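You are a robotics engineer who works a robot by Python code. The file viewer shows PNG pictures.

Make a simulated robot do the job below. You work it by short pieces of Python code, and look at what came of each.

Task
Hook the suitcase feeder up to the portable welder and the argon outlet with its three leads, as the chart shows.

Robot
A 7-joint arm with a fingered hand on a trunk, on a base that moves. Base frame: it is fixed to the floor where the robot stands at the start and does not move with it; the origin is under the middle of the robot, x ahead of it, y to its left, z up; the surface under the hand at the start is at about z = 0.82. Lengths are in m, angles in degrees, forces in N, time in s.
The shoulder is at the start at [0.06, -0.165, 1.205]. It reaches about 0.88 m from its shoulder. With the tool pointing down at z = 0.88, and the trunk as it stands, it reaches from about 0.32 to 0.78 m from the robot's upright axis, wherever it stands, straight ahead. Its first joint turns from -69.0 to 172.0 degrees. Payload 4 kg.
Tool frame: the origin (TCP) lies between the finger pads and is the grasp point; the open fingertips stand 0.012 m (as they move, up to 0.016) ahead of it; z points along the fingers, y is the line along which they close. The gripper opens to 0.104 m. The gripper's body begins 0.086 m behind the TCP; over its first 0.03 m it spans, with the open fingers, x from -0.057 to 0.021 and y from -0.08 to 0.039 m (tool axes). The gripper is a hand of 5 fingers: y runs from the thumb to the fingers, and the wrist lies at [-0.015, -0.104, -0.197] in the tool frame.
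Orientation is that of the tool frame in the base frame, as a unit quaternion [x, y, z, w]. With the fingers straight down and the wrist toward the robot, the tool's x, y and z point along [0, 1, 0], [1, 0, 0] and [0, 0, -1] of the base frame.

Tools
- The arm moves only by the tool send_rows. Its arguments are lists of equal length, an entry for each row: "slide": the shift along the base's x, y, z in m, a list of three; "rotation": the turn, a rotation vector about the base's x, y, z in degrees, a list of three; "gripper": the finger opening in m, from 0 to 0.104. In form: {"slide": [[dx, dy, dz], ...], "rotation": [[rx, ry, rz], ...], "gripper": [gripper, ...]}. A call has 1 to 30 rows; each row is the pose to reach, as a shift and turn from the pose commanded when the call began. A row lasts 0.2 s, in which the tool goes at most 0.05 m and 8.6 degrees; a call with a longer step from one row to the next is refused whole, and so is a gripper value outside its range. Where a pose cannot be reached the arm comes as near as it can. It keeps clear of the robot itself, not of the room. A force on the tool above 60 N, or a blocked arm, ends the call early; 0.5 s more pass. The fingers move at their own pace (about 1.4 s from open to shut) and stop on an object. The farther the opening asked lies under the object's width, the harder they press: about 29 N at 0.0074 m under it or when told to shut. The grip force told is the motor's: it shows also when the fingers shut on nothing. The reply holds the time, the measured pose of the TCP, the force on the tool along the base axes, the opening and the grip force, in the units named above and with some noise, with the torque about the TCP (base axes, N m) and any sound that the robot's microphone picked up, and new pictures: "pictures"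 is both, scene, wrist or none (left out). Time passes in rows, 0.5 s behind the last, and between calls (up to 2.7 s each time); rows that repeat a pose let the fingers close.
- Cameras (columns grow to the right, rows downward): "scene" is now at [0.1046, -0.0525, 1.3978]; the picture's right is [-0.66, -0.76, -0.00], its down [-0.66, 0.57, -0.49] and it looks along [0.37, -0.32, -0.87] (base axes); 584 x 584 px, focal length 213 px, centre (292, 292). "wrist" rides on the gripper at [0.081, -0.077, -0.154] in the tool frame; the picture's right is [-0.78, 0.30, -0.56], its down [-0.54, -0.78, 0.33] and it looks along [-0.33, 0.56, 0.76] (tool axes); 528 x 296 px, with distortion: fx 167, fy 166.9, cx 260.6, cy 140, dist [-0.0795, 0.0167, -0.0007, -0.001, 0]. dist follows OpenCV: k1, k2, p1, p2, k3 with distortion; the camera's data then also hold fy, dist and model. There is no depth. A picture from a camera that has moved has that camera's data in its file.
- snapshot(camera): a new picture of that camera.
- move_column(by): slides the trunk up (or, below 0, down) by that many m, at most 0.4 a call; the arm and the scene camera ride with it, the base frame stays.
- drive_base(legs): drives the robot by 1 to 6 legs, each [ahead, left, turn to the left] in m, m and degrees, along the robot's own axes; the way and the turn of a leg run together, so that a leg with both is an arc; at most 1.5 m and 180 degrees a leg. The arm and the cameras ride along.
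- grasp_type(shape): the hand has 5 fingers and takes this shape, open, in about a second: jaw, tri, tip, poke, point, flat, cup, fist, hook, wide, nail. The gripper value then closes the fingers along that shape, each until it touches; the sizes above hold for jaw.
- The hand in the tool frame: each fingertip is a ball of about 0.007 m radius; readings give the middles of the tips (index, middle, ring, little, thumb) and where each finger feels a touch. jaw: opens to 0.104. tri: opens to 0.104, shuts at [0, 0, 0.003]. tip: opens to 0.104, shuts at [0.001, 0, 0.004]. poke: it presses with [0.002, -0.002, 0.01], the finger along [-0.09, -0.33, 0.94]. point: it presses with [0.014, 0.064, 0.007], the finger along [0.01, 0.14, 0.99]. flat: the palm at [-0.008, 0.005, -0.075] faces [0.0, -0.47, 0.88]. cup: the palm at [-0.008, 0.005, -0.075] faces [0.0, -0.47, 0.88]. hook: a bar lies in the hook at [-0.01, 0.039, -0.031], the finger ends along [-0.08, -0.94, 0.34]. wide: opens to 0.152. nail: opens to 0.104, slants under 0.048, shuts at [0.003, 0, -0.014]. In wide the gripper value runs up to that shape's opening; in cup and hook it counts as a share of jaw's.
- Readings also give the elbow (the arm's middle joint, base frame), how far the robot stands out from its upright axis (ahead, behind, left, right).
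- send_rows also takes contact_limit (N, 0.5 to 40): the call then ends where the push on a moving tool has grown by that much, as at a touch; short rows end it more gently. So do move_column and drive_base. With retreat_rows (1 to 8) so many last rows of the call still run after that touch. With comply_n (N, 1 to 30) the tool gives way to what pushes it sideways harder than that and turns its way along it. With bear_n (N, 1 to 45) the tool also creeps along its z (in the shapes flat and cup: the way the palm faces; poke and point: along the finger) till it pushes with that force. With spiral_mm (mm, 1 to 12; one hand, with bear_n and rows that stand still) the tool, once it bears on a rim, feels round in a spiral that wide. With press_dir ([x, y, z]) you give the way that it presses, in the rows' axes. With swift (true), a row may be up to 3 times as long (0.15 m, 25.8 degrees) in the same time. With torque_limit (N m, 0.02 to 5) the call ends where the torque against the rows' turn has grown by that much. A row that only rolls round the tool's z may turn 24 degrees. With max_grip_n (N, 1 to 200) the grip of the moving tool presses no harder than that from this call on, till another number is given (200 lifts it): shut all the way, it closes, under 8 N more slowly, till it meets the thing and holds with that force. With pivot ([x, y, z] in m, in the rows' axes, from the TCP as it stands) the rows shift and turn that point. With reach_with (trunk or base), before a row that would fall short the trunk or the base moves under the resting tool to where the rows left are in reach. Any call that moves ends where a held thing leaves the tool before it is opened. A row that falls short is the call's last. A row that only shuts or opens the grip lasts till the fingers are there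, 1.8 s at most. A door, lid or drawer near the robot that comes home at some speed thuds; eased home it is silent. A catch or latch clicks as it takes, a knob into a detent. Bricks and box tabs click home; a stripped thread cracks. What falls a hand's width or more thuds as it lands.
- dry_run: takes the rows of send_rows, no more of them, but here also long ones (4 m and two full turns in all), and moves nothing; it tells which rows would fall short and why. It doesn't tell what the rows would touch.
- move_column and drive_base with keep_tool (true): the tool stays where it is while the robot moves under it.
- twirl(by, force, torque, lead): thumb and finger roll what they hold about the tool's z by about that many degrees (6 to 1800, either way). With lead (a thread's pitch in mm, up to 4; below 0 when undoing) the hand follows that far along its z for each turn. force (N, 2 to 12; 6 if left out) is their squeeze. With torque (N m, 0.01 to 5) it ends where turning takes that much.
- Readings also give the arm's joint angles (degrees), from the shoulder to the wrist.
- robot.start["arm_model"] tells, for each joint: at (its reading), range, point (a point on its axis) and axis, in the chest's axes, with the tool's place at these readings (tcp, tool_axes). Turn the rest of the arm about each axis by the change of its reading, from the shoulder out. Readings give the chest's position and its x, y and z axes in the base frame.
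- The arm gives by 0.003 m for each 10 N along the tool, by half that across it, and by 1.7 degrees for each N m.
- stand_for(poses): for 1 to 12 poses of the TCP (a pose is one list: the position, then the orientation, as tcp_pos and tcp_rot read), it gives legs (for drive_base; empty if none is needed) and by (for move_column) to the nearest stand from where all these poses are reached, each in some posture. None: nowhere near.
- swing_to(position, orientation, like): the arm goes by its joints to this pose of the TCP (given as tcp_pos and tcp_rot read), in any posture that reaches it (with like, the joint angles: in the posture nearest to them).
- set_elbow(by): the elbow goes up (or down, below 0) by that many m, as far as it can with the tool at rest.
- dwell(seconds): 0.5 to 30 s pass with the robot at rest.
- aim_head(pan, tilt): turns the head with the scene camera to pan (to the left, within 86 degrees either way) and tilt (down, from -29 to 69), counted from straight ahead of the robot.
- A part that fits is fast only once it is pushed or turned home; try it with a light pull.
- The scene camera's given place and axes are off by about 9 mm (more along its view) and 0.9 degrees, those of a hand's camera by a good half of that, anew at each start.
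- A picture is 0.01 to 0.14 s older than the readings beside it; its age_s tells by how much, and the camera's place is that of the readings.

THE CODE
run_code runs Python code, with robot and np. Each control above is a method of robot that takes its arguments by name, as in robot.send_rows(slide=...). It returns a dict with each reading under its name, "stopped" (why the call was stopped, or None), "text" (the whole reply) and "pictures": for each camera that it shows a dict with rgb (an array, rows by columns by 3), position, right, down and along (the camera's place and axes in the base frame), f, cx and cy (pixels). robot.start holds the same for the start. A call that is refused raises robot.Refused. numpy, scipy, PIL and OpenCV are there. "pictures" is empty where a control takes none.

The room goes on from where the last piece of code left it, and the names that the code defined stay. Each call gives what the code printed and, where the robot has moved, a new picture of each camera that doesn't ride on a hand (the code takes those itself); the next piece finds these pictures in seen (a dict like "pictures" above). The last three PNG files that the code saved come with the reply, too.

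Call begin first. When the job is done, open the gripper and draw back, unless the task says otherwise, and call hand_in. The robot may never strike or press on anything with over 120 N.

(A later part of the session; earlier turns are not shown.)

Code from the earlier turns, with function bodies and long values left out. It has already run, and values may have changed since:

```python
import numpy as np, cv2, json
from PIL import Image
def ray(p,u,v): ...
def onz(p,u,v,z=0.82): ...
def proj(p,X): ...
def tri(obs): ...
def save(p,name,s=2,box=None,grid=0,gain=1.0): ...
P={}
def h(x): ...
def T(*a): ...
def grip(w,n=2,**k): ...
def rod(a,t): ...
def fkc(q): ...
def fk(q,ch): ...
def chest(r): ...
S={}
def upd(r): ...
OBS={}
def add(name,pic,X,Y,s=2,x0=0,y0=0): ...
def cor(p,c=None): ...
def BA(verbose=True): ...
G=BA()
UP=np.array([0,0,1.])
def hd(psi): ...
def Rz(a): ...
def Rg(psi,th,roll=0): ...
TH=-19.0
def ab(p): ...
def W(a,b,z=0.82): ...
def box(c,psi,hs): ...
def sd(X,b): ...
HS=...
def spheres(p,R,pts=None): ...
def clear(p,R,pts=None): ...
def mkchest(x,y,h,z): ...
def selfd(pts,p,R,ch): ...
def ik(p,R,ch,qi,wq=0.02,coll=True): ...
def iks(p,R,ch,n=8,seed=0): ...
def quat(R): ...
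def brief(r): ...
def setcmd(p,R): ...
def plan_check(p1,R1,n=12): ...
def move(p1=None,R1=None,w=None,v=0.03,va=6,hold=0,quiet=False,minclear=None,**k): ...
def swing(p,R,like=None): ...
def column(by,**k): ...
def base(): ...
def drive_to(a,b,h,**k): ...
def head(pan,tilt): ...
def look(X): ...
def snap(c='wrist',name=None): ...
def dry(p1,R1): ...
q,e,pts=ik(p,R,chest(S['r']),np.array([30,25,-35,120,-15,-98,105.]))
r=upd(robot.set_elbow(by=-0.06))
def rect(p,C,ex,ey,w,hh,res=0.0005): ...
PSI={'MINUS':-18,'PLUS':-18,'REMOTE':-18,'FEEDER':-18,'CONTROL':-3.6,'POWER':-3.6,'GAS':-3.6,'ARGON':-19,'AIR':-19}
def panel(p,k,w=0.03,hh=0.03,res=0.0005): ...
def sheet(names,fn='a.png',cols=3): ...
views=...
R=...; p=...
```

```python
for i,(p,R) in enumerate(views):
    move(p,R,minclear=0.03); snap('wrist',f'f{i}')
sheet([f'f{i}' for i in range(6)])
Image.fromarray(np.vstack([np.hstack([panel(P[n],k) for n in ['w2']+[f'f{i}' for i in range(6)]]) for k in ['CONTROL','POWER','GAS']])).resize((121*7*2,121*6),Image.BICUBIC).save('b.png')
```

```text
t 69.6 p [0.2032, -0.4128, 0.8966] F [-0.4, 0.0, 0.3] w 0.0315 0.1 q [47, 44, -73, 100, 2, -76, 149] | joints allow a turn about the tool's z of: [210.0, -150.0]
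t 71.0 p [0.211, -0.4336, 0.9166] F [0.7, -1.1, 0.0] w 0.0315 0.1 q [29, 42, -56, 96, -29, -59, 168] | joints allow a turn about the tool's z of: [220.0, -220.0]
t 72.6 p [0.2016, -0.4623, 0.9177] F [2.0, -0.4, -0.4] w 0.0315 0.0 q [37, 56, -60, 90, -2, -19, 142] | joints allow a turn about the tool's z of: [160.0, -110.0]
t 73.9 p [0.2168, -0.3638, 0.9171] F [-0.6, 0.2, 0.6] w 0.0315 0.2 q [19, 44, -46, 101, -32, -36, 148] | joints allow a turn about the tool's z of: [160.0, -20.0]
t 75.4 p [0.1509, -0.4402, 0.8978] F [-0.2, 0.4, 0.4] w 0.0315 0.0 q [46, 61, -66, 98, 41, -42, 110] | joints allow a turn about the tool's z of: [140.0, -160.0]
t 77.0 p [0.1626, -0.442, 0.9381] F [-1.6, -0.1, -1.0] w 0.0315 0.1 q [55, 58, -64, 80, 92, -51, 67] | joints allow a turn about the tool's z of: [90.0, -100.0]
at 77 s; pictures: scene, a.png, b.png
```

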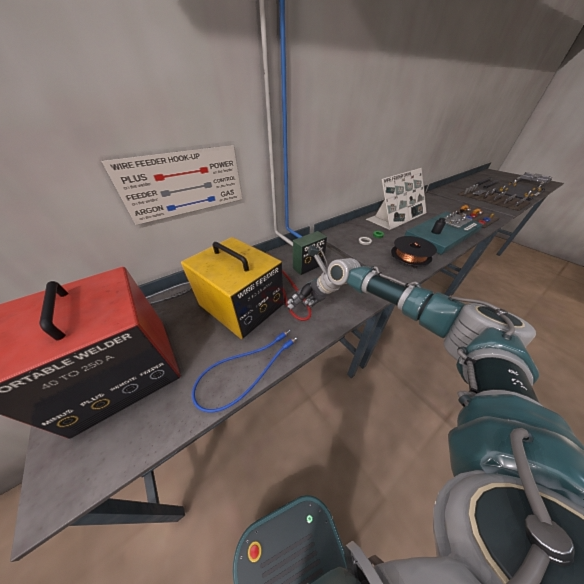

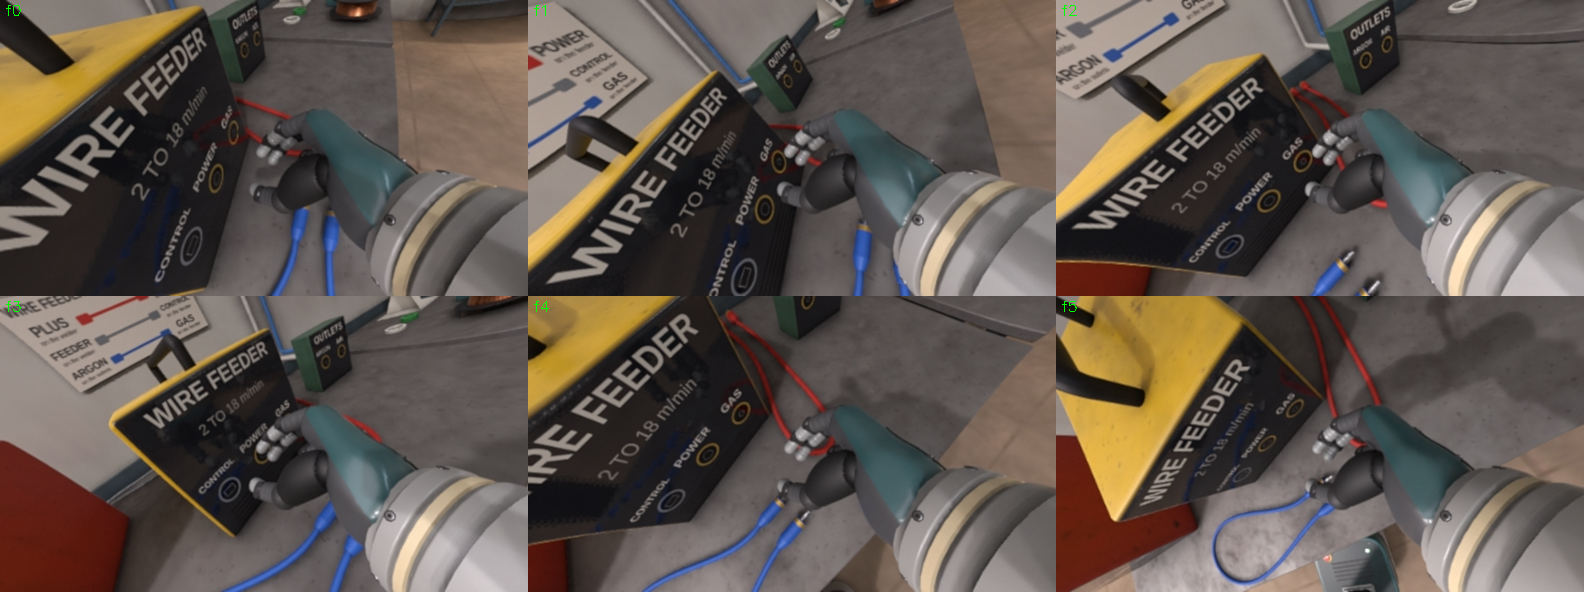

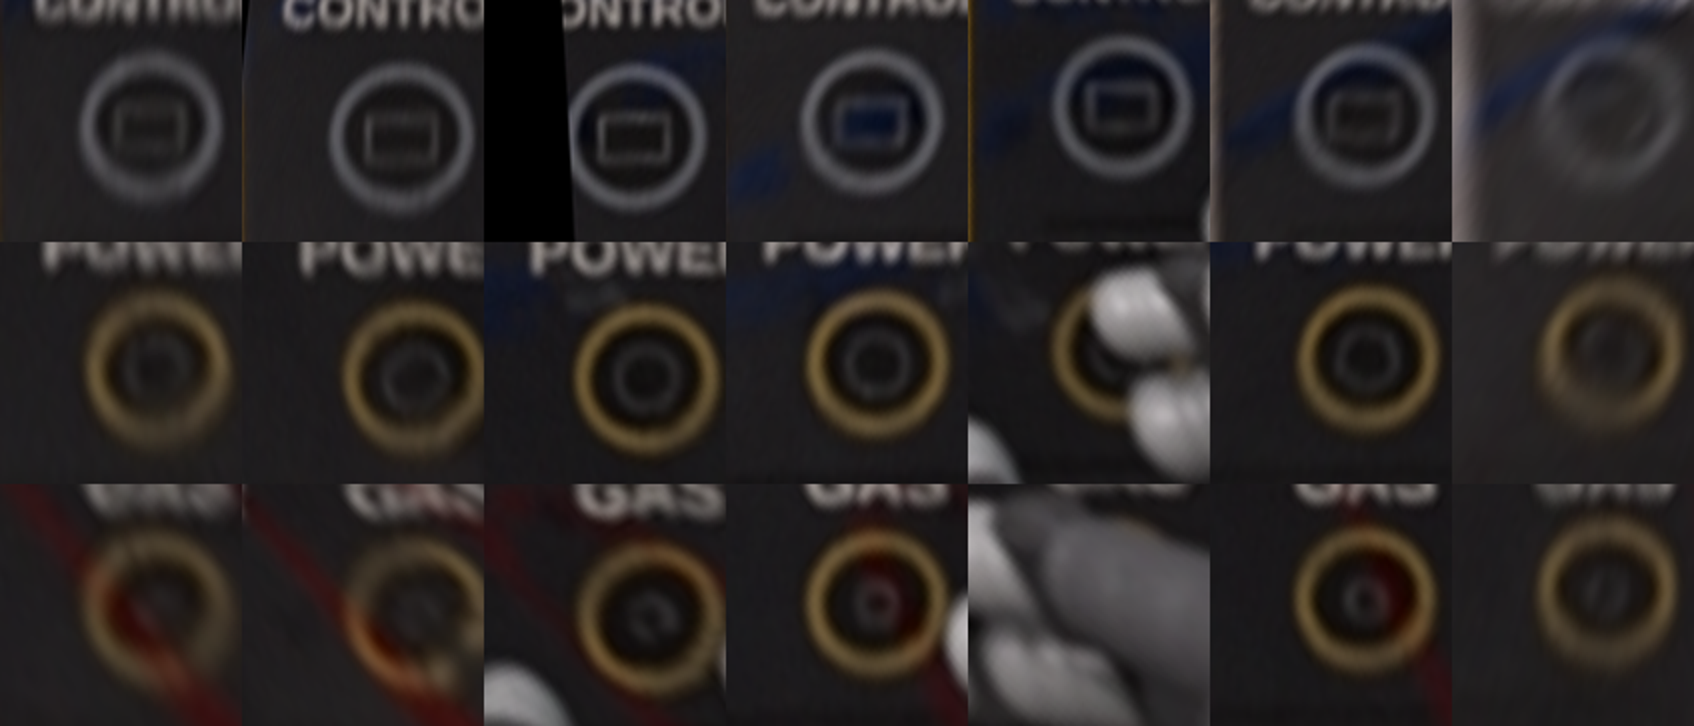

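```python
from scipy import ndimage as ndi
def ringfind(p,k,sr=0.014,R=0.0157):
    res=0.0005;w=0.022+sr
    c=cor(p);v=G[k]-c['position'];dist=np.linalg.norm(v)
    if v@c['along']<0.4*dist: return None
    cosi=(v@hd(PSI[k]))/dist
    if cosi<0.25: return None
    uv=proj(c,G[k])[0];H,Wd=p['rgb'].shape[:2]
    if not(12<uv[0]<Wd-12 and 12<uv[1]<H-12): return None
    im=panel(p,k,w,w,res).astype(np.float32)
    g=im[...,1]
    n=int(0.0215/res);yy,xx=np.mgrid[-n:n+1,-n:n+1]*res;rr=np.hypot(xx,yy)
    sig=max(0.002,0.9*dist/p['f'])
    t=np.exp(-0.5*((rr-R)/sig)**2).astype(np.float32);mask=((rr<0.0215)&(rr>0.009)).astype(np.float32)
    m=cv2.matchTemplate(g,t,cv2.TM_CCOEFF_NORMED,mask=mask);m=np.nan_to_num(m,nan=0,posinf=0,neginf=0)
    i,j=np.unravel_index(m.argmax(),m.shape)
    if i in(0,m.shape[0]-1) or j in(0,m.shape[1]-1): return None
    di=0.5*(m[i-1,j]-m[i+1,j])/(m[i-1,j]-2*m[i,j]+m[i+1,j]);dj=0.5*(m[i,j-1]-m[i,j+1])/(m[i,j-1]-2*m[i,j]+m[i,j+1])
    dx=-w+(j+dj+n)*res;dy=w-(i+di+n)*res
    X=G[k]+dx*hd(PSI[k]-90)+dy*UP
    return proj(c,X)[0],float(m[i,j]),dx,dy
def addrings(names,thr=0.78,verbose=True,sr=0.014):
    for n in names:
        out=[]
        for k in PSI:
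            f=ringfind(P[n],k,sr)
            if f is not None:
                out.append(f'{k[:4]} {f[1]:.2f} ({f[2]*1e3:.1f},{f[3]*1e3:.1f})')
                if f[1]>thr: OBS[k][n]=tuple(f[0])
        if verbose: print(n,out)
for k in OBS:
    for n in ['w0','w1']: OBS[k].pop(n,None)
P['s7']=seen['scene']
addrings(['w2']+[f'f{i}' for i in range(6)]+['s5','s6','s7'])
G=BA()
addrings(['w2']+[f'f{i}' for i in range(6)]+['s5','s6','s7'])
G=BA()
for k in PSI: print(k,G[k])
```

```text
w2 ['CONT 0.94 (7.4,-1.2)', 'POWE 0.93 (9.1,-1.1)', 'GAS 0.88 (8.9,-0.7)', 'ARGO 0.85 (5.2,2.9)', 'AIR 0.83 (2.9,3.1)']
f0 ['CONT 0.88 (9.6,-3.9)', 'POWE 0.94 (13.0,-3.4)', 'GAS 0.86 (14.0,-2.4)', 'ARGO 0.89 (7.6,3.7)', 'AIR 0.76 (5.1,4.2)']
f1 ['POWE 0.94 (10.4,-3.7)', 'GAS 0.88 (11.3,-3.0)', 'ARGO 0.88 (8.0,2.5)', 'AIR 0.90 (5.6,3.8)']
f2 ['CONT 0.95 (6.2,-0.0)', 'POWE 0.97 (7.7,0.0)', 'GAS 0.77 (6.9,0.7)', 'ARGO 0.94 (2.6,3.7)', 'AIR 0.93 (-0.5,4.4)']
f3 ['CONT 0.95 (8.3,3.7)', 'POWE 0.29 (8.1,3.3)', 'GAS 0.16 (-6.7,-11.1)', 'ARGO 0.93 (-0.0,6.8)', 'AIR 0.88 (-3.0,7.5)']
f4 ['CONT 0.95 (8.6,1.5)', 'POWE 0.97 (9.4,1.2)', 'GAS 0.96 (8.6,1.6)']
f5 ['CONT 0.84 (9.7,2.6)', 'POWE 0.88 (9.7,2.7)', 'GAS 0.92 (8.5,3.5)']
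s5 ['MINU 0.94 (-0.4,-1.1)', 'PLUS 0.92 (-0.4,-0.7)', 'REMO 0.91 (-0.1,-0.3)', 'FEED 0.94 (-0.1,-0.0)', 'CONT 0.91 (-0.4,0.2)', 'POWE 0.90 (-0.3,-0.7)', 'GAS 0.87 (-0.6,-0.8)', 'ARGO 0.91 (0.3,0.5)', 'AIR 0.92 (-1.0,0.7)']
s6 ['MINU 0.95 (0.3,-0.8)', 'PLUS 0.96 (0.3,-0.6)', 'REMO 0.93 (0.3,0.1)', 'FEED 0.95 (0.4,-0.5)', 'CONT 0.95 (-0.3,0.2)', 'POWE 0.97 (0.1,-0.5)', 'GAS 0.96 (-0.3,-0.9)', 'ARGO 0.95 (0.4,0.4)', 'AIR 0.95 (-0.7,0.9)']
s7 ['MINU 0.89 (0.0,-0.5)', 'PLUS 0.91 (0.1,0.3)', 'REMO 0.89 (0.2,0.8)', 'FEED 0.90 (0.1,0.9)', 'CONT 0.80 (-1.2,1.1)', 'POWE 0.72 (0.1,0.6)', 'GAS 0.78 (-1.2,1.0)', 'ARGO 0.67 (-0.8,1.5)', 'AIR 0.21 (1.2,3.1)']
scene [ 8.8626 -6.6418 16.3863] [-0.1928 -0.8066 -0.4261] wrist [-5.3578  1.7222 -5.7749] [0.3337 0.0501 0.0258]
{'f0': 0.74, 'f1': 0.26, 'f2': 0.69, 'f3': 0.38, 'f4': 0.18, 'f5': 0.19, 's0': 0.48, 's1': 0.52, 's2': 0.44, 's3': 0.45, 's4': 0.78, 's5': 0.33, 's6': 0.22, 's7': 0.15, 'w2': 0.14}
w2 ['CONT 0.94 (-0.1,0.3)', 'POWE 0.93 (-0.1,0.3)', 'GAS 0.88 (-0.6,-0.2)', 'ARGO 0.85 (0.8,-0.3)', 'AIR 0.82 (0.6,-0.1)']
f0 ['CONT 0.93 (1.2,0.7)', 'POWE 0.94 (1.2,0.8)', 'GAS 0.87 (0.9,0.5)', 'ARGO 0.89 (1.4,0.8)', 'AIR 0.76 (1.7,1.1)']
f1 ['CONT 0.84 (-0.1,-0.1)', 'POWE 0.95 (-0.2,-0.2)', 'GAS 0.88 (-0.6,-0.6)', 'ARGO 0.88 (1.0,-0.7)', 'AIR 0.89 (0.9,-0.0)']
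f2 ['CONT 0.95 (-1.6,-1.8)', 'POWE 0.97 (-1.2,-1.8)', 'GAS 0.78 (-1.7,-1.8)', 'ARGO 0.95 (-0.3,-1.1)', 'AIR 0.94 (-0.5,-0.7)']
f3 ['CONT 0.94 (-0.7,0.8)', 'POWE 0.29 (-1.3,0.5)', 'ARGO 0.94 (-0.9,1.1)', 'AIR 0.92 (-0.7,1.4)']
f4 ['CONT 0.94 (0.2,-0.4)', 'POWE 0.97 (0.3,-0.1)', 'GAS 0.97 (-0.0,-0.1)']
f5 ['CONT 0.85 (-0.5,-0.1)', 'POWE 0.90 (-0.1,0.7)', 'GAS 0.94 (-0.0,0.9)']
s5 ['MINU 0.94 (-0.1,-0.7)', 'PLUS 0.92 (-0.2,-0.4)', 'REMO 0.92 (-0.1,-0.4)', 'FEED 0.94 (0.1,0.2)', 'CONT 0.91 (-0.6,0.3)', 'POWE 0.90 (-0.6,-0.1)', 'GAS 0.87 (-0.4,-0.4)', 'ARGO 0.91 (-0.0,0.3)', 'AIR 0.92 (-0.5,0.1)']
s6 ['MINU 0.95 (0.5,-0.2)', 'PLUS 0.96 (0.4,-0.2)', 'REMO 0.93 (0.4,-0.0)', 'FEED 0.94 (0.6,-0.1)', 'CONT 0.96 (-0.5,0.1)', 'POWE 0.97 (-0.3,-0.1)', 'GAS 0.96 (-0.1,-0.7)', 'ARGO 0.95 (-0.0,-0.4)', 'AIR 0.95 (-0.4,-0.2)']
s7 ['MINU 0.88 (-0.2,-0.3)', 'PLUS 0.91 (-0.1,0.4)', 'REMO 0.90 (-0.1,0.5)', 'FEED 0.90 (-0.0,0.9)', 'CONT 0.80 (-1.5,1.1)', 'POWE 0.72 (-0.3,1.1)', 'GAS 0.78 (-0.9,1.2)', 'ARGO 0.67 (-0.9,1.4)', 'AIR 0.21 (1.8,2.3)']
scene [ 8.8963 -6.565  16.4617] [-0.1949 -0.8093 -0.4238] wrist [-5.3986  1.6943 -5.628 ] [0.324  0.0666 0.0095]
{'f0': 0.77, 'f1': 0.19, 'f2': 0.74, 'f3': 0.39, 'f4': 0.2, 'f5': 0.23, 's0': 0.48, 's1': 0.52, 's2': 0.44, 's3': 0.45, 's4': 0.78, 's5': 0.33, 's6': 0.23, 's7': 0.16, 'w2': 0.11}
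MINUS [0.3931 0.149  0.8954]
PLUS [0.3718 0.0858 0.8958]
REMOTE [0.3514 0.0231 0.8956]
FEEDER [ 0.3303 -0.0396  0.8959]
CONTROL [ 0.2633 -0.3278  0.8955]
POWER [ 0.2586 -0.3989  0.8959]
GAS [ 0.2541 -0.4701  0.8964]
ARGON [ 0.2927 -0.7447  0.896 ]
AIR [ 0.271  -0.8142  0.8954]
at 77 s; pictures: none, as the robot has not moved
```

```python
for i in range(4):
    r=upd(robot.dwell(seconds=0.5));p=snap('wrist');print(r['tcp_pos'],r['tcp_rot'],p['position'],p['along'],p['age_s'])
P['f6']=p
def top(p,C,w,hh,res=0.0005,z=None,psi=TH):
    C=np.array(C,float)
    if z is not None: C[2]=z
    return rect(p,C,hd(psi-90),hd(psi),w,hh,res)
C=np.array([0.135,-0.365,0.832])
Image.fromarray(np.hstack([top(P[n],C,0.07,0.07,0.00035) for n in ['w2','f2','f4','s6']])).save('a.png')
```

```text
[0.1627, -0.4423, 0.9377] [0.881, 0.116, 0.283, -0.361] [ 0.1336 -0.4949  1.118 ] [ 0.2698  0.1379 -0.953 ] 0.087
[0.1627, -0.4423, 0.9377] [0.881, 0.116, 0.283, -0.361] [ 0.1336 -0.4949  1.118 ] [ 0.2699  0.1378 -0.953 ] 0.066
[0.1627, -0.4423, 0.9377] [0.881, 0.116, 0.283, -0.361] [ 0.1336 -0.4949  1.118 ] [ 0.2699  0.1378 -0.953 ] 0.078
[0.1627, -0.4423, 0.9377] [0.881, 0.116, 0.283, -0.361] [ 0.1336 -0.4949  1.118 ] [ 0.2699  0.1377 -0.953 ] 0.09
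at 79 s; pictures: scene, a.png
```

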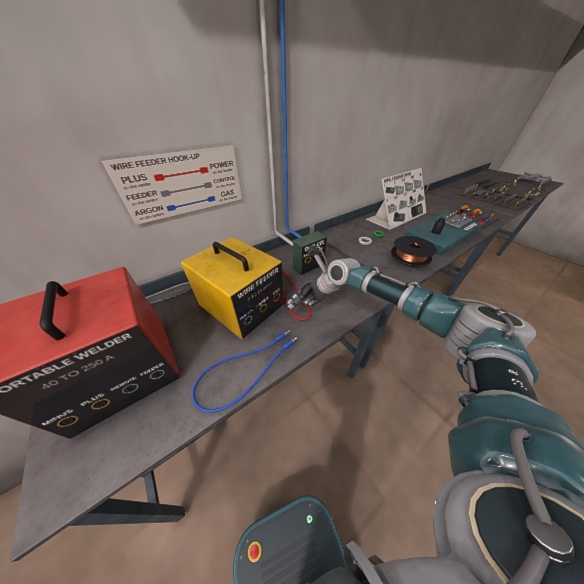

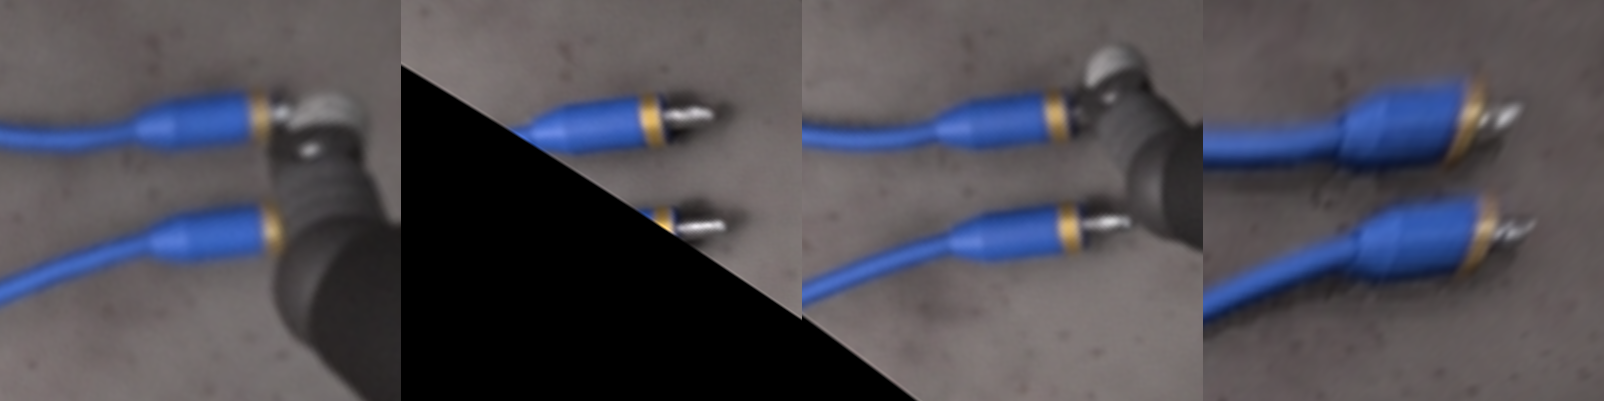

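```python
def shot(name,c='wrist',t=0.5):
    upd(robot.dwell(seconds=t));return snap(c,name)
move(W(0.3,-0.45,1.0),Rg(0,40),minclear=0.03);shot('o0')
drive_to(-0.13,-0.15,-32,keep_tool=True)
move(W(0.42,-0.6,0.93),Rg(-15,50),minclear=0.03);shot('o1')
move(W(0.45,-0.66,0.92),Rg(0,65),minclear=0.03);shot('o2')
move(W(0.42,-0.58,1.05),Rg(10,40),minclear=0.03);shot('o3')
move(W(0.56,-0.56,1.1),Rg(10,35),minclear=0.03);shot('o4')
P['s8']=look(W(0.5,-0.4))
sheet(['o0','o1','o2','o3','o4'])
```

```text
t 81.1 p [0.1377, -0.523, 1.0016] F [-0.4, -0.1, 0.4] w 0.0315 0.0 q [56, 66, -66, 104, 26, -59, 124] | joints allow a turn about the tool's z of: [100.0, -360.0]
t 86.2 p [0.1386, -0.5258, 1.0012] F [0.2, -0.3, 0.5] w 0.0315 0.1 q [47, 66, -70, 138, 12, -88, 143] | 
base [-0.1248 -0.1542] -31.9
t 88.0 p [0.2021, -0.7046, 0.9312] F [-1.1, -0.6, 0.0] w 0.0315 0.0 q [44, 59, -67, 102, 3, -66, 153] | joints allow a turn about the tool's z of: [130.0, -90.0]
t 89.7 p [0.2106, -0.7718, 0.9201] F [-0.8, -0.7, 0.8] w 0.0315 0.0 q [32, 59, -53, 83, -17, -25, 165] | joints allow a turn about the tool's z of: [150.0, -20.0]
t 91.8 p [0.208, -0.687, 1.0507] F [-0.1, -0.2, -0.4] w 0.0315 0.1 q [60, 69, -64, 108, 38, -56, 111] | joints allow a turn about the tool's z of: [110.0, -50.0]
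t 93.7 p [0.3495, -0.7137, 1.0986] F [-0.3, 0.2, -0.1] w 0.0315 0.1 q [76, 44, -67, 77, 43, -64, 95] | joints allow a turn about the tool's z of: [70.0, -50.0]
at 95 s; pictures: scene, a.png
```

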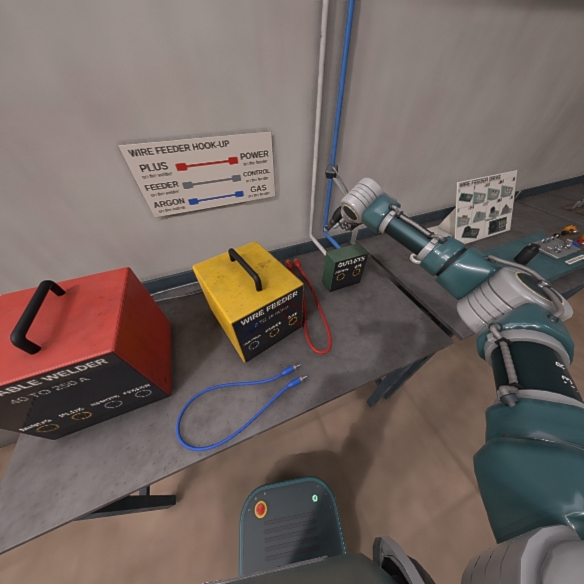

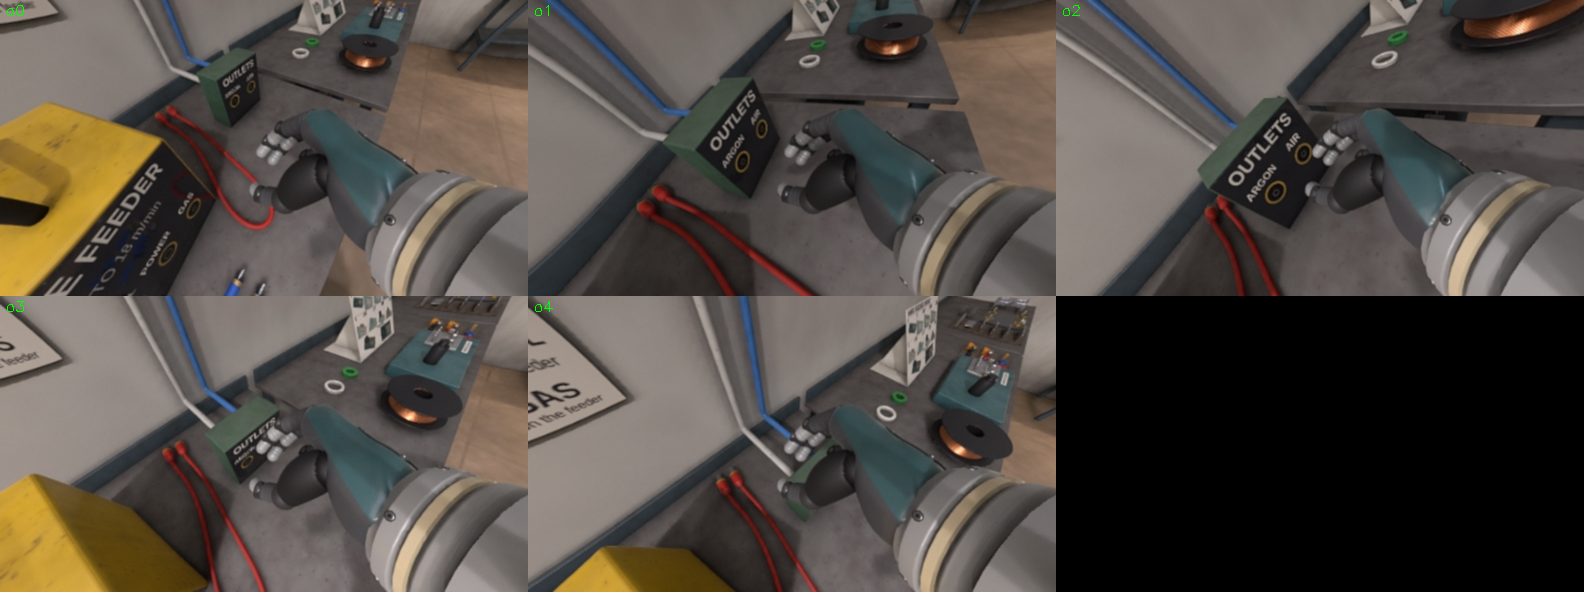

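```python
addrings(['f6','o0','o1','o2','o3','s8'],thr=0.85)
for k in OBS:
    for n in ['f0','f2']: OBS[k].pop(n,None)
G=BA()
column(0.15)
move(W(0.56,-0.56,1.25),Rg(-10,30),minclear=0.03)
drive_to(-0.06,0.42,-32)
print(ab(S['p']))
shot('g0')
P['s9']=look(W(0.6,0.1))
sheet(['g0'],cols=1)
```

```text
f6 ['CONT 0.84 (-0.6,-0.1)', 'POWE 0.90 (-0.1,0.8)', 'GAS 0.94 (0.1,1.1)']
o0 ['POWE 0.94 (0.9,0.3)', 'GAS 0.93 (0.8,-0.0)', 'ARGO 0.88 (0.5,0.6)', 'AIR 0.85 (-0.0,0.9)']
o1 ['ARGO 0.96 (1.1,1.0)', 'AIR 0.92 (0.3,0.7)']
o2 ['ARGO 0.97 (2.6,0.9)', 'AIR 0.81 (0.7,1.2)']
o3 ['ARGO 0.79 (1.3,2.0)']
s8 ['MINU 0.78 (-0.6,-0.7)', 'PLUS 0.78 (-0.3,0.0)', 'REMO 0.81 (-0.4,0.0)', 'FEED 0.84 (0.4,0.9)', 'CONT 0.80 (-0.7,1.0)', 'POWE 0.71 (-0.2,1.1)', 'GAS 0.79 (-0.0,1.1)', 'ARGO 0.76 (0.1,1.4)', 'AIR 0.76 (-0.5,0.1)']
scene [ 8.0552 -6.4449 16.4789] [-0.1665 -0.8147 -0.4755] wrist [-5.0667  1.1538 -6.6204] [ 0.1719 -0.1091  0.0918]
{'f1': 0.2, 'f3': 0.19, 'f4': 0.19, 'f5': 0.19, 'f6': 0.15, 'o0': 0.07, 'o1': 0.08, 'o2': 0.16, 's0': 0.5, 's1': 0.53, 's2': 0.43, 's3': 0.45, 's4': 0.78, 's5': 0.32, 's6': 0.21, 's7': 0.13, 'w2': 0.17}
t 99.6 p [0.3488, -0.7096, 1.2499] F [0.2, 0.3, -0.2] w 0.0315 0.1 q [79, 35, -69, 74, 34, -83, 112] | joints allow a turn about the tool's z of: [60.0, -80.0]
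t 103.4 p [0.5972, -0.1885, 1.2516] F [-0.9, 0.0, 0.7] w 0.0315 0.0 q [79, 35, -69, 74, 34, -83, 112] | 
base [-0.0589  0.4171] -32.1
[0.626  0.0162 1.2516]
at 105 s; pictures: scene, a.png
```

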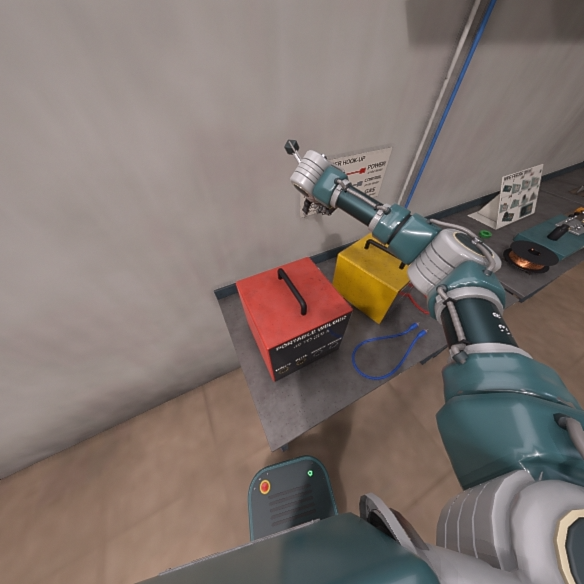

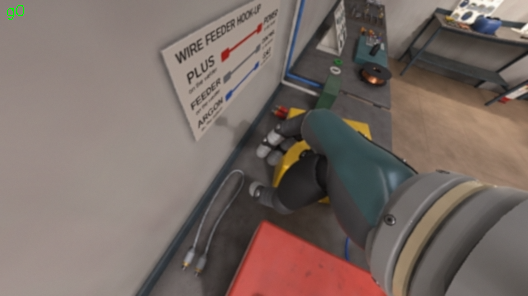

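```python
move(W(0.62,-0.06,1.12),Rg(-19,25),minclear=0.03);shot('g1')
move(W(0.6,-0.07,1.12),Rg(10,25),minclear=0.03);shot('g2')
def mapim(p,a0,a1,b0,b1,z=0.826,res=0.001,step=0.05,gain=1.3):
    im=top(p,W((a0+a1)/2,(b0+b1)/2,z),(b1-b0)/2,(a1-a0)/2,res)
    im=(255*(im/255.)**(1/gain)).astype(np.uint8)
    for b in np.arange(np.ceil(b0/step),np.floor(b1/step)+1)*step:
        X=int(round((b1-b)/res));cv2.putText(im,f'{b:.2f}',(X-16,12),0,0.38,(255,255,0),1)
        for a in np.arange(np.ceil(a0/step),np.floor(a1/step)+1)*step:
            cv2.circle(im,(X,int(round((a1-a)/res))),1,(0,255,255),-1)
    for a in np.arange(np.ceil(a0/step),np.floor(a1/step)+1)*step:
        cv2.putText(im,f'{a:.2f}',(2,int(round((a1-a)/res))+4),0,0.38,(255,255,0),1)
    return im
def png(im,fn='a.png'): Image.fromarray(im).save(fn)
png(np.vstack([mapim(P[n],0.6,0.82,-0.25,0.3,res=0.0006) for n in ['g0','g1','g2']]))
sheet(['g1','g2'],'b.png',2)
png(np.hstack([mapim(P[n],0.2,0.82,-0.68,-0.3,res=0.0008) for n in ['o0','o3','o4']]),'c.png')
```

```text
t 107.2 p [0.564, -0.2582, 1.1208] F [0.1, -0.2, 0.1] w 0.0315 0.2 q [71, 32, -71, 56, 30, -74, 114] | joints allow a turn about the tool's z of: [30.0, -80.0]
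t 109.3 p [0.5415, -0.2611, 1.1199] F [-0.5, -0.3, 0.6] w 0.0315 0.1 q [68, 45, -71, 65, 44, -53, 86] | joints allow a turn about the tool's z of: [60.0, -40.0]
at 110 s; pictures: scene, a.png, b.png, c.png
```

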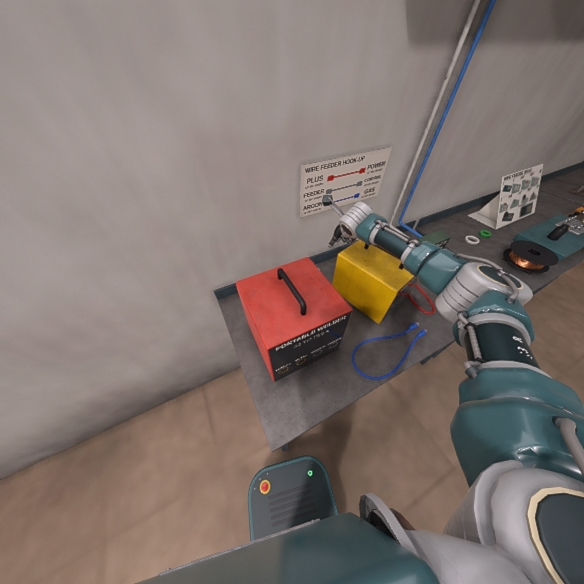

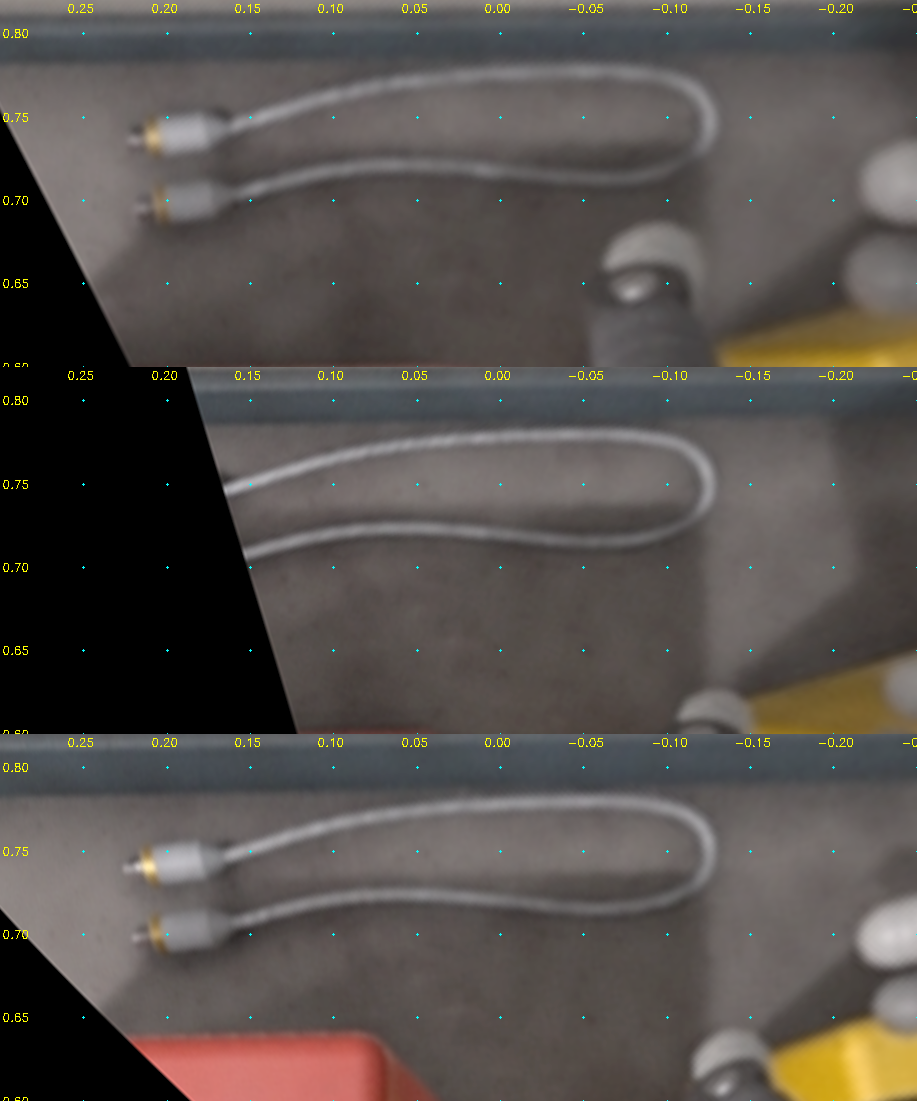

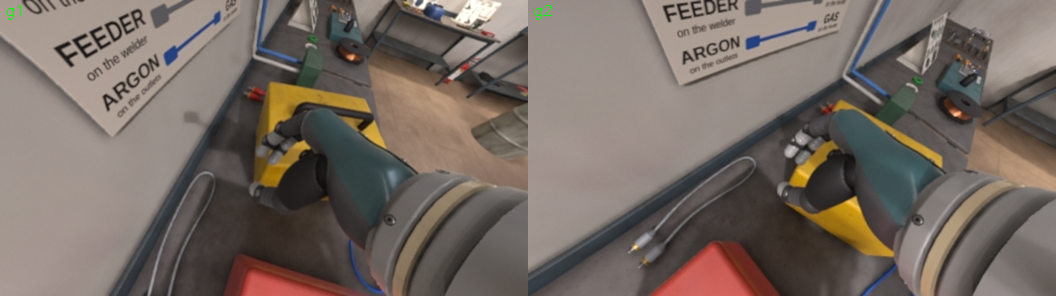

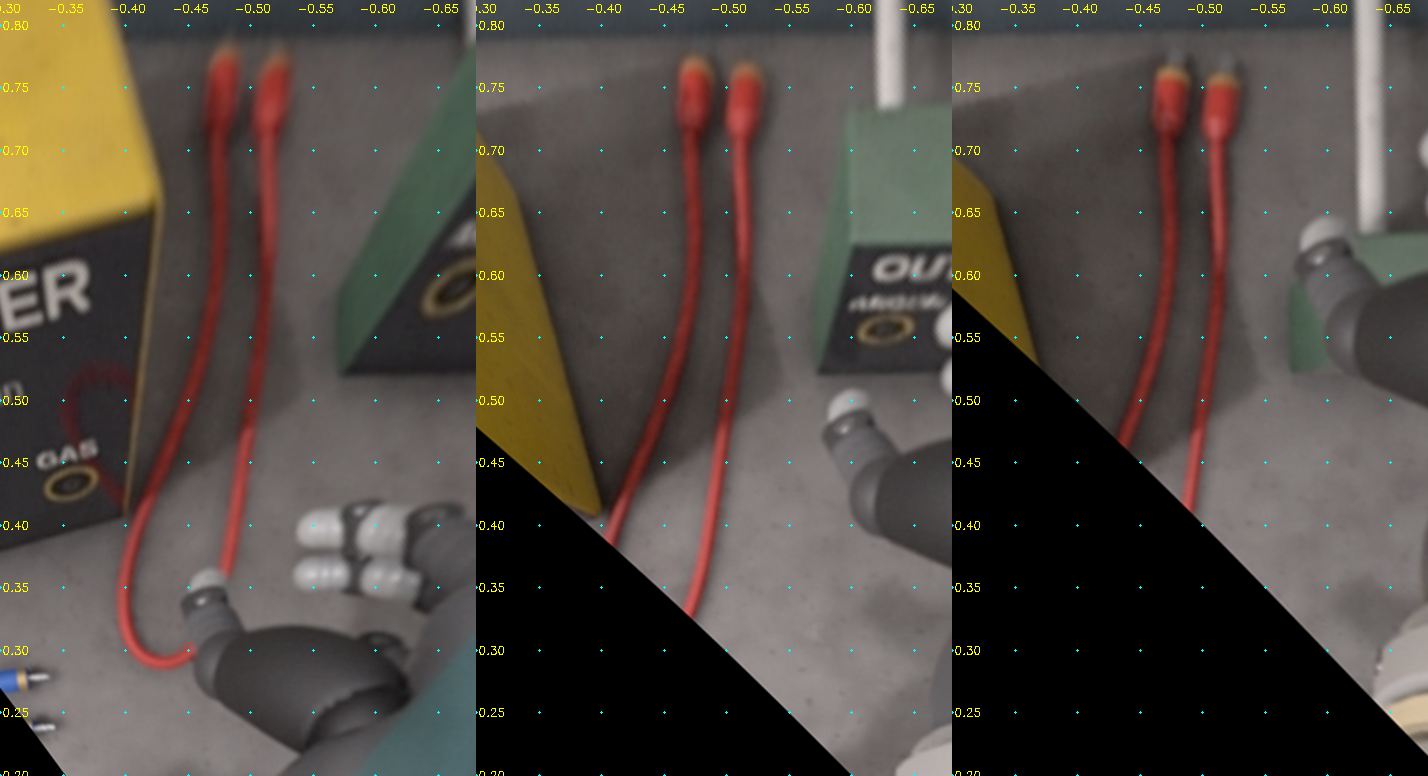

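```python
def overlay(p,s=3,half=110):
    c=cor(p);pts=fk(S['q'],chest(S['r']))[2]
    X,r=spheres(S['p'],S['R'],pts);uv=proj(c,X);cen=proj(c,S['p']+S['R']@[0,-0.06,-0.11])[0]
    x0,y0=int(np.clip(cen[0]-half,0,584-2*half)),int(np.clip(cen[1]-half,0,584-2*half))
    im=cv2.resize(p['rgb'][y0:y0+2*half,x0:x0+2*half],None,fx=s,fy=s,interpolation=cv2.INTER_CUBIC)
    for x,rr,u in zip(X,r,uv):
        d=(x-c['position'])@c['along']
        if d>0.12: cv2.circle(im,(int((u[0]-x0+.5)*s),int((u[1]-y0+.5)*s)),int(rr/d*c['f']*s),(0,255,0),1)
    return im
move(W(0.55,-0.07,1.25),Rg(0,30),minclear=0.03)
drive_to(-0.3,0.5,-32)
print(ab(S['p']))
ims=[]
move(W(0.2,0.15,1.25),Rg(0,30),minclear=0.03)
ims.append(overlay(look(S['p']+S['R']@[0,-0.06,-0.11])))
move(W(0.17,0.2,1.25),Rg(60,0),minclear=0.03)
ims.append(overlay(look(S['p']+S['R']@[0,-0.06,-0.11])))
png(np.hstack(ims))
```

```text
t 111.2 p [0.4977, -0.2447, 1.2512] F [-0.4, 0.1, -0.7] w 0.0315 0.2 q [75, 55, -66, 86, 43, -72, 98] | joints allow a turn about the tool's z of: [90.0, -60.0]
t 113.6 p [0.2964, -0.0868, 1.2497] F [0.9, 0.2, 0.4] w 0.0315 0.0 q [75, 55, -66, 86, 44, -72, 98] | 
base [-0.3033  0.499 ] -31.8
[0.3085 0.0144 1.2497]
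t 115.5 p [0.2378, 0.0751, 1.2486] F [1.0, -0.4, -0.1] w 0.0315 0.0 q [72, 61, -67, 121, 40, -92, 121] | joints allow a turn about the tool's z of: [70.0, -80.0]
t 119.6 p [0.2256, 0.135, 1.2501] F [0.4, 0.3, 0.0] w 0.0315 0.0 q [78, 62, -68, 120, 60, -81, 54] | joints allow a turn about the tool's z of: [140.0, -210.0]
at 121 s; pictures: scene, a.png
```

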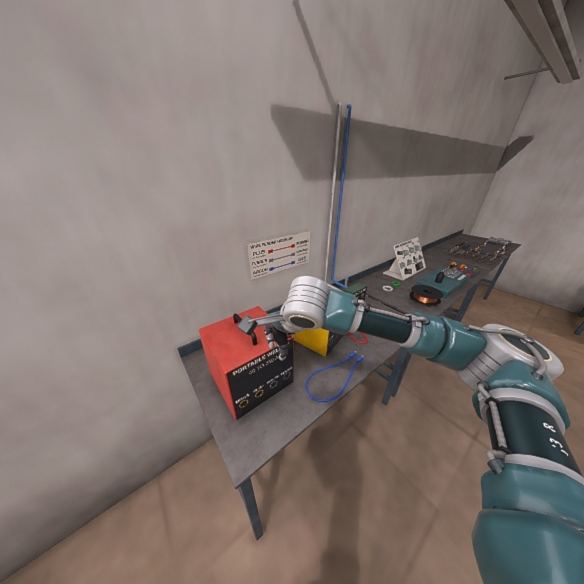

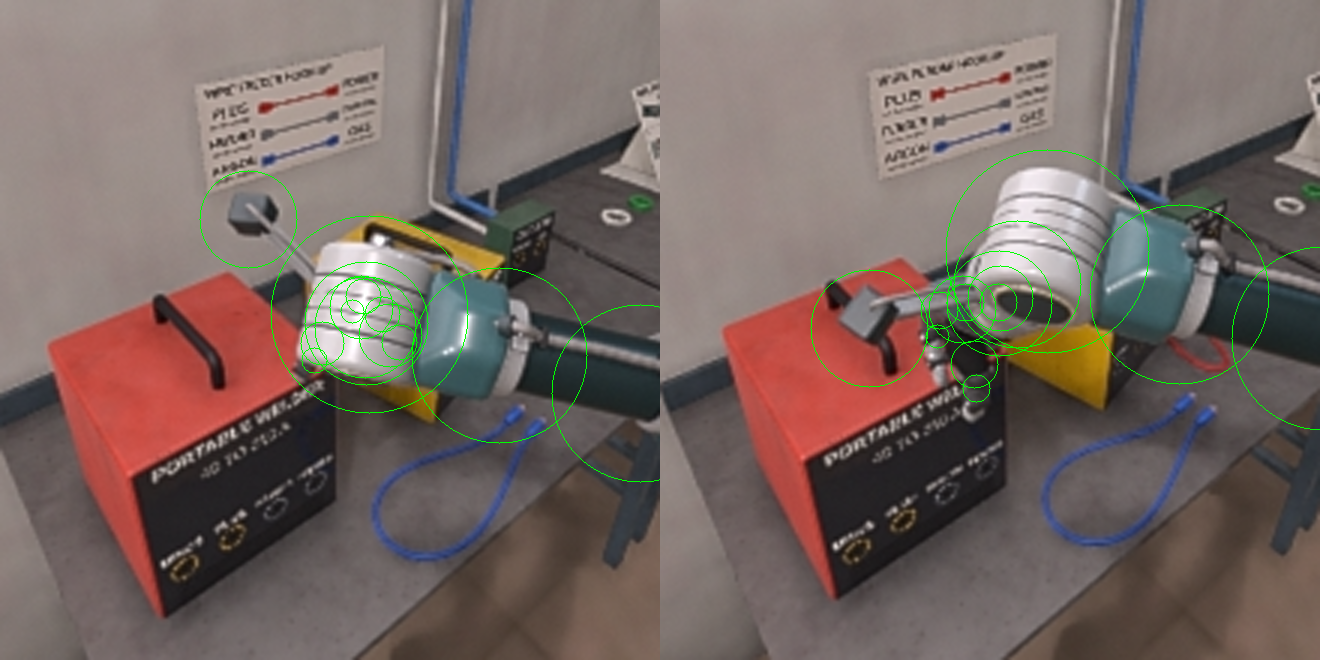

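```python
HS[0,3]=0.022;HS[1,3]=0.053
def spheres(p,R,pts=None):
    X=p+HS[:,:3]@R.T;r=HS[:,3]
    if pts is not None:
        t=np.linspace(0,1,5)[:,None]
        X=np.vstack([X,pts[1]+t*(pts[3]-pts[1]),pts[3]+t[1:4]*(pts[5]-pts[3])]);r=np.r_[r,[0.07,.06,.055,.055,.07],[.05,.042,.047]]
    return X,r
move(W(0.2,0.15,1.15),Rg(0,35),minclear=0.03)
column(-0.13)
d=hd(-18);l=hd(72)
for i,(p,R) in enumerate([(G['FEEDER']-0.09*d-0.03*l+0.03*UP,Rg(-5,45)),(G['FEEDER']-0.05*d-0.04*l+0.02*UP,Rg(5,65)),(G['PLUS']-0.06*d-0.05*l+0.0*UP,Rg(0,55,10)),(G['PLUS']-0.06*d-0.03*l+0.0*UP,Rg(-18,35))]):
    move(p,R,minclear=0.025);shot(f'e{i}')
addrings([f'e{i}' for i in range(4)],thr=0.85);G=BA()
for k in PSI: print(k,G[k],ab(G[k]))
sheet([f'e{i}' for i in range(4)],cols=2)
png(np.vstack([np.hstack([panel(P[n],k,res=0.00025) for n in [f'e{i}' for i in range(4)]]) for k in ['PLUS','FEEDER']]),'b.png')
```

```text
t 123.4 p [0.2369, 0.0773, 1.1509] F [0.1, -0.7, 0.6] w 0.0315 0.0 q [57, 63, -71, 121, 24, -79, 131] | joints allow a turn about the tool's z of: [70.0, -360.0]
t 127.2 p [0.2344, -0.04, 0.9246] F [-0.9, 0.3, -0.8] w 0.0315 0.0 q [46, 63, -71, 98, 7, -51, 145] | joints allow a turn about the tool's z of: [100.0, -50.0]
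t 129.0 p [0.27, -0.0621, 0.9141] F [-0.1, 0.2, 0.4] w 0.0315 0.0 q [27, 54, -48, 81, -23, -20, 164] | joints allow a turn about the tool's z of: [140.0, -10.0]
t 131.0 p [0.2994, 0.0592, 0.8932] F [0.1, -0.4, -0.2] w 0.0315 0.0 q [29, 49, -53, 97, 0, -48, 146] | joints allow a turn about the tool's z of: [160.0, -50.0]
t 133.6 p [0.3048, 0.0774, 0.8923] F [-1.0, 0.3, 0.6] w 0.0315 0.0 q [39, 35, -59, 94, 1, -87, 137] | joints allow a turn about the tool's z of: [190.0, -360.0]
e0 ['PLUS 0.96 (0.5,0.3)', 'REMO 0.96 (0.1,0.4)', 'FEED 0.96 (-0.6,0.9)']
e1 ['PLUS 0.97 (-0.4,-0.6)', 'REMO 0.96 (-0.6,-0.5)', 'FEED 0.96 (-0.7,-0.2)', 'CONT 0.60 (-1.7,-0.1)', 'POWE 0.58 (-0.9,0.1)']
e2 ['MINU 0.96 (-0.1,-0.2)', 'PLUS 0.97 (-0.4,0.2)', 'REMO 0.97 (-0.3,0.4)', 'FEED 0.96 (-1.2,0.9)']
e3 ['MINU 0.94 (0.9,0.8)', 'PLUS 0.93 (-0.9,1.8)', 'REMO 0.81 (-1.9,1.9)', 'FEED 0.73 (-4.3,2.6)']
scene [ 8.0623 -6.3108 16.5473] [-0.1648 -0.7962 -0.4692] wrist [-4.3927  1.2587 -6.4766] [ 0.2031 -0.1717  0.1483]
{'e0': 0.22, 'e1': 0.27, 'e2': 0.16, 'e3': 0.23, 'f1': 0.24, 'f3': 0.18, 'f4': 0.2, 'f5': 0.18, 'f6': 0.14, 'o0': 0.08, 'o1': 0.08, 'o2': 0.15, 's0': 0.5, 's1': 0.52, 's2': 0.43, 's3': 0.45, 's4': 0.78, 's5': 0.32, 's6': 0.22, 's7': 0.13, 'w2': 0.16}
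MINUS [0.3926 0.149  0.8958] [0.3227 0.2687 0.8958]
PLUS [0.3725 0.0863 0.8949] [0.3241 0.2029 0.8949]
REMOTE [0.3518 0.0236 0.8951] [0.3249 0.1368 0.8951]
FEEDER [ 0.3311 -0.039   0.8953] [0.3258 0.0709 0.8953]
CONTROL [ 0.264  -0.327   0.8956] [ 0.3561 -0.2233  0.8956]
POWER [ 0.2595 -0.3986  0.8957] [ 0.3751 -0.2924  0.8957]
GAS [ 0.255  -0.4703  0.8958] [ 0.3942 -0.3617  0.8958]
ARGON [ 0.2947 -0.7473  0.8945] [ 0.5219 -0.6106  0.8945]
AIR [ 0.2721 -0.8155  0.8949] [ 0.5227 -0.6825  0.8949]
at 134 s; pictures: scene, a.png, b.png
```

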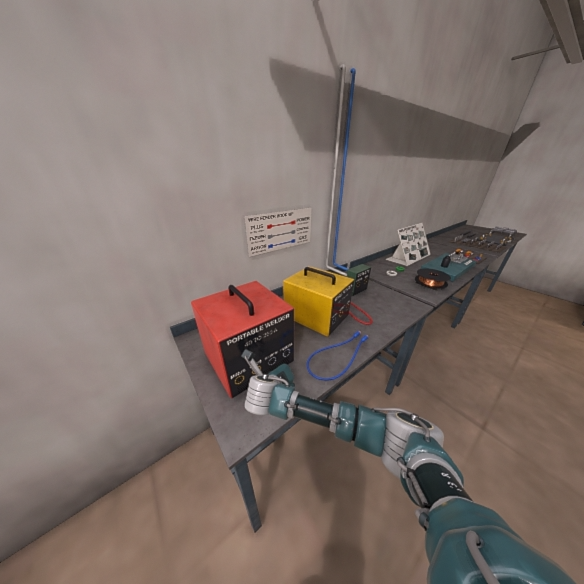

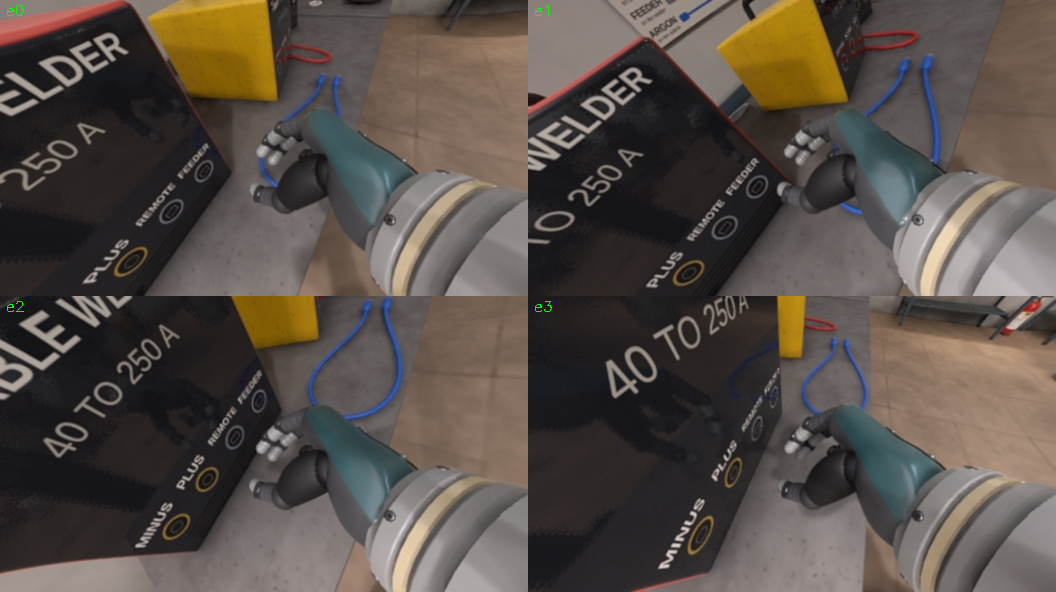

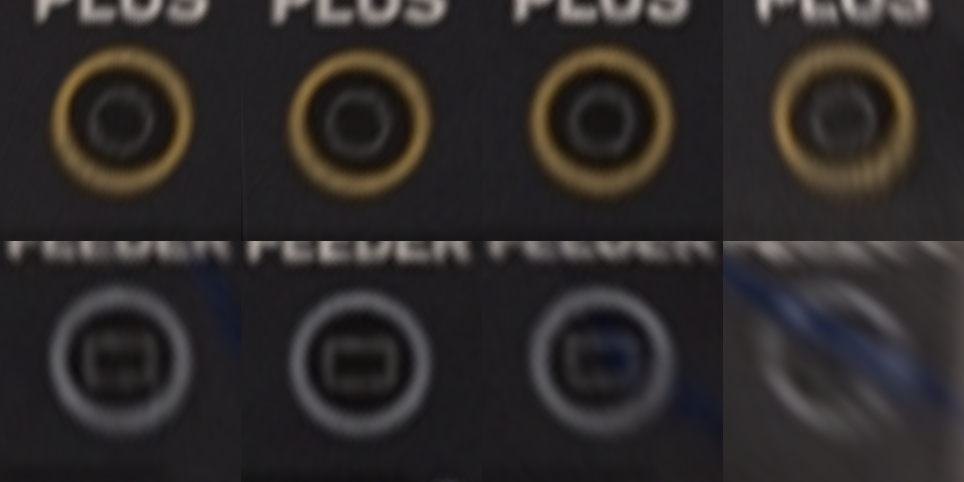

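```python
PSI.update({k:-18.2 for k in ['MINUS','PLUS','REMOTE','FEEDER']});PSI.update({k:-3.6 for k in ['CONTROL','POWER','GAS']});PSI.update(ARGON=-18.6,AIR=-18.6)
move(W(0.2,0.15,1.0),Rg(20,20),minclear=0.025)
move(W(0.15,0.15,1.02),Rg(77.6,0),minclear=0.025)
drive_to(-0.27,-0.12,-30)
pg=W(0.234,-0.3085,0.8325)
move(pg+0.05*UP,Rg(77.6,0),w=0.028,minclear=0.025)
shot('b0');P['sb0']=look(pg)
png(np.hstack([mapim(P[n],0.17,0.33,-0.39,-0.23,z=0.829,res=0.0003,step=0.02) for n in ['b0','sb0']]));sheet(['b0'],'b.png',1)
print(S['r']['fingertips'])
```

```text
t 135.9 p [0.238, 0.0754, 0.9988] F [-0.2, 0.3, -0.3] w 0.0315 0.1 q [47, 60, -55, 114, 33, -75, 96] | joints allow a turn about the tool's z of: [100.0, -50.0]
t 138.5 p [0.19, 0.0929, 1.0168] F [0.0, -0.7, -0.6] w 0.0315 0.1 q [55, 71, -60, 115, 64, -56, 25] | joints allow a turn about the tool's z of: [140.0, -190.0]
t 143.7 p [0.0489, -0.4822, 1.017] F [-0.5, 1.0, 0.4] w 0.0315 0.0 q [55, 71, -60, 114, 64, -57, 25] | 
base [-0.2685 -0.105 ] -29.7
t 145.7 p [0.1216, -0.3663, 0.8814] F [0.2, -0.4, -0.3] w 0.0257 0.0 q [45, 47, -68, 108, 32, -59, 47] | joints allow a turn about the tool's z of: [80.0, -200.0]
[[0.0073, 0.0213, 0.0043], [-0.0086, 0.021, 0.0032], [-0.0255, -0.0069, -0.0553], [-0.0363, -0.0078, -0.0611], [0.0, -0.022, 0.0029]]
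at 148 s; pictures: scene, a.png, b.png
```

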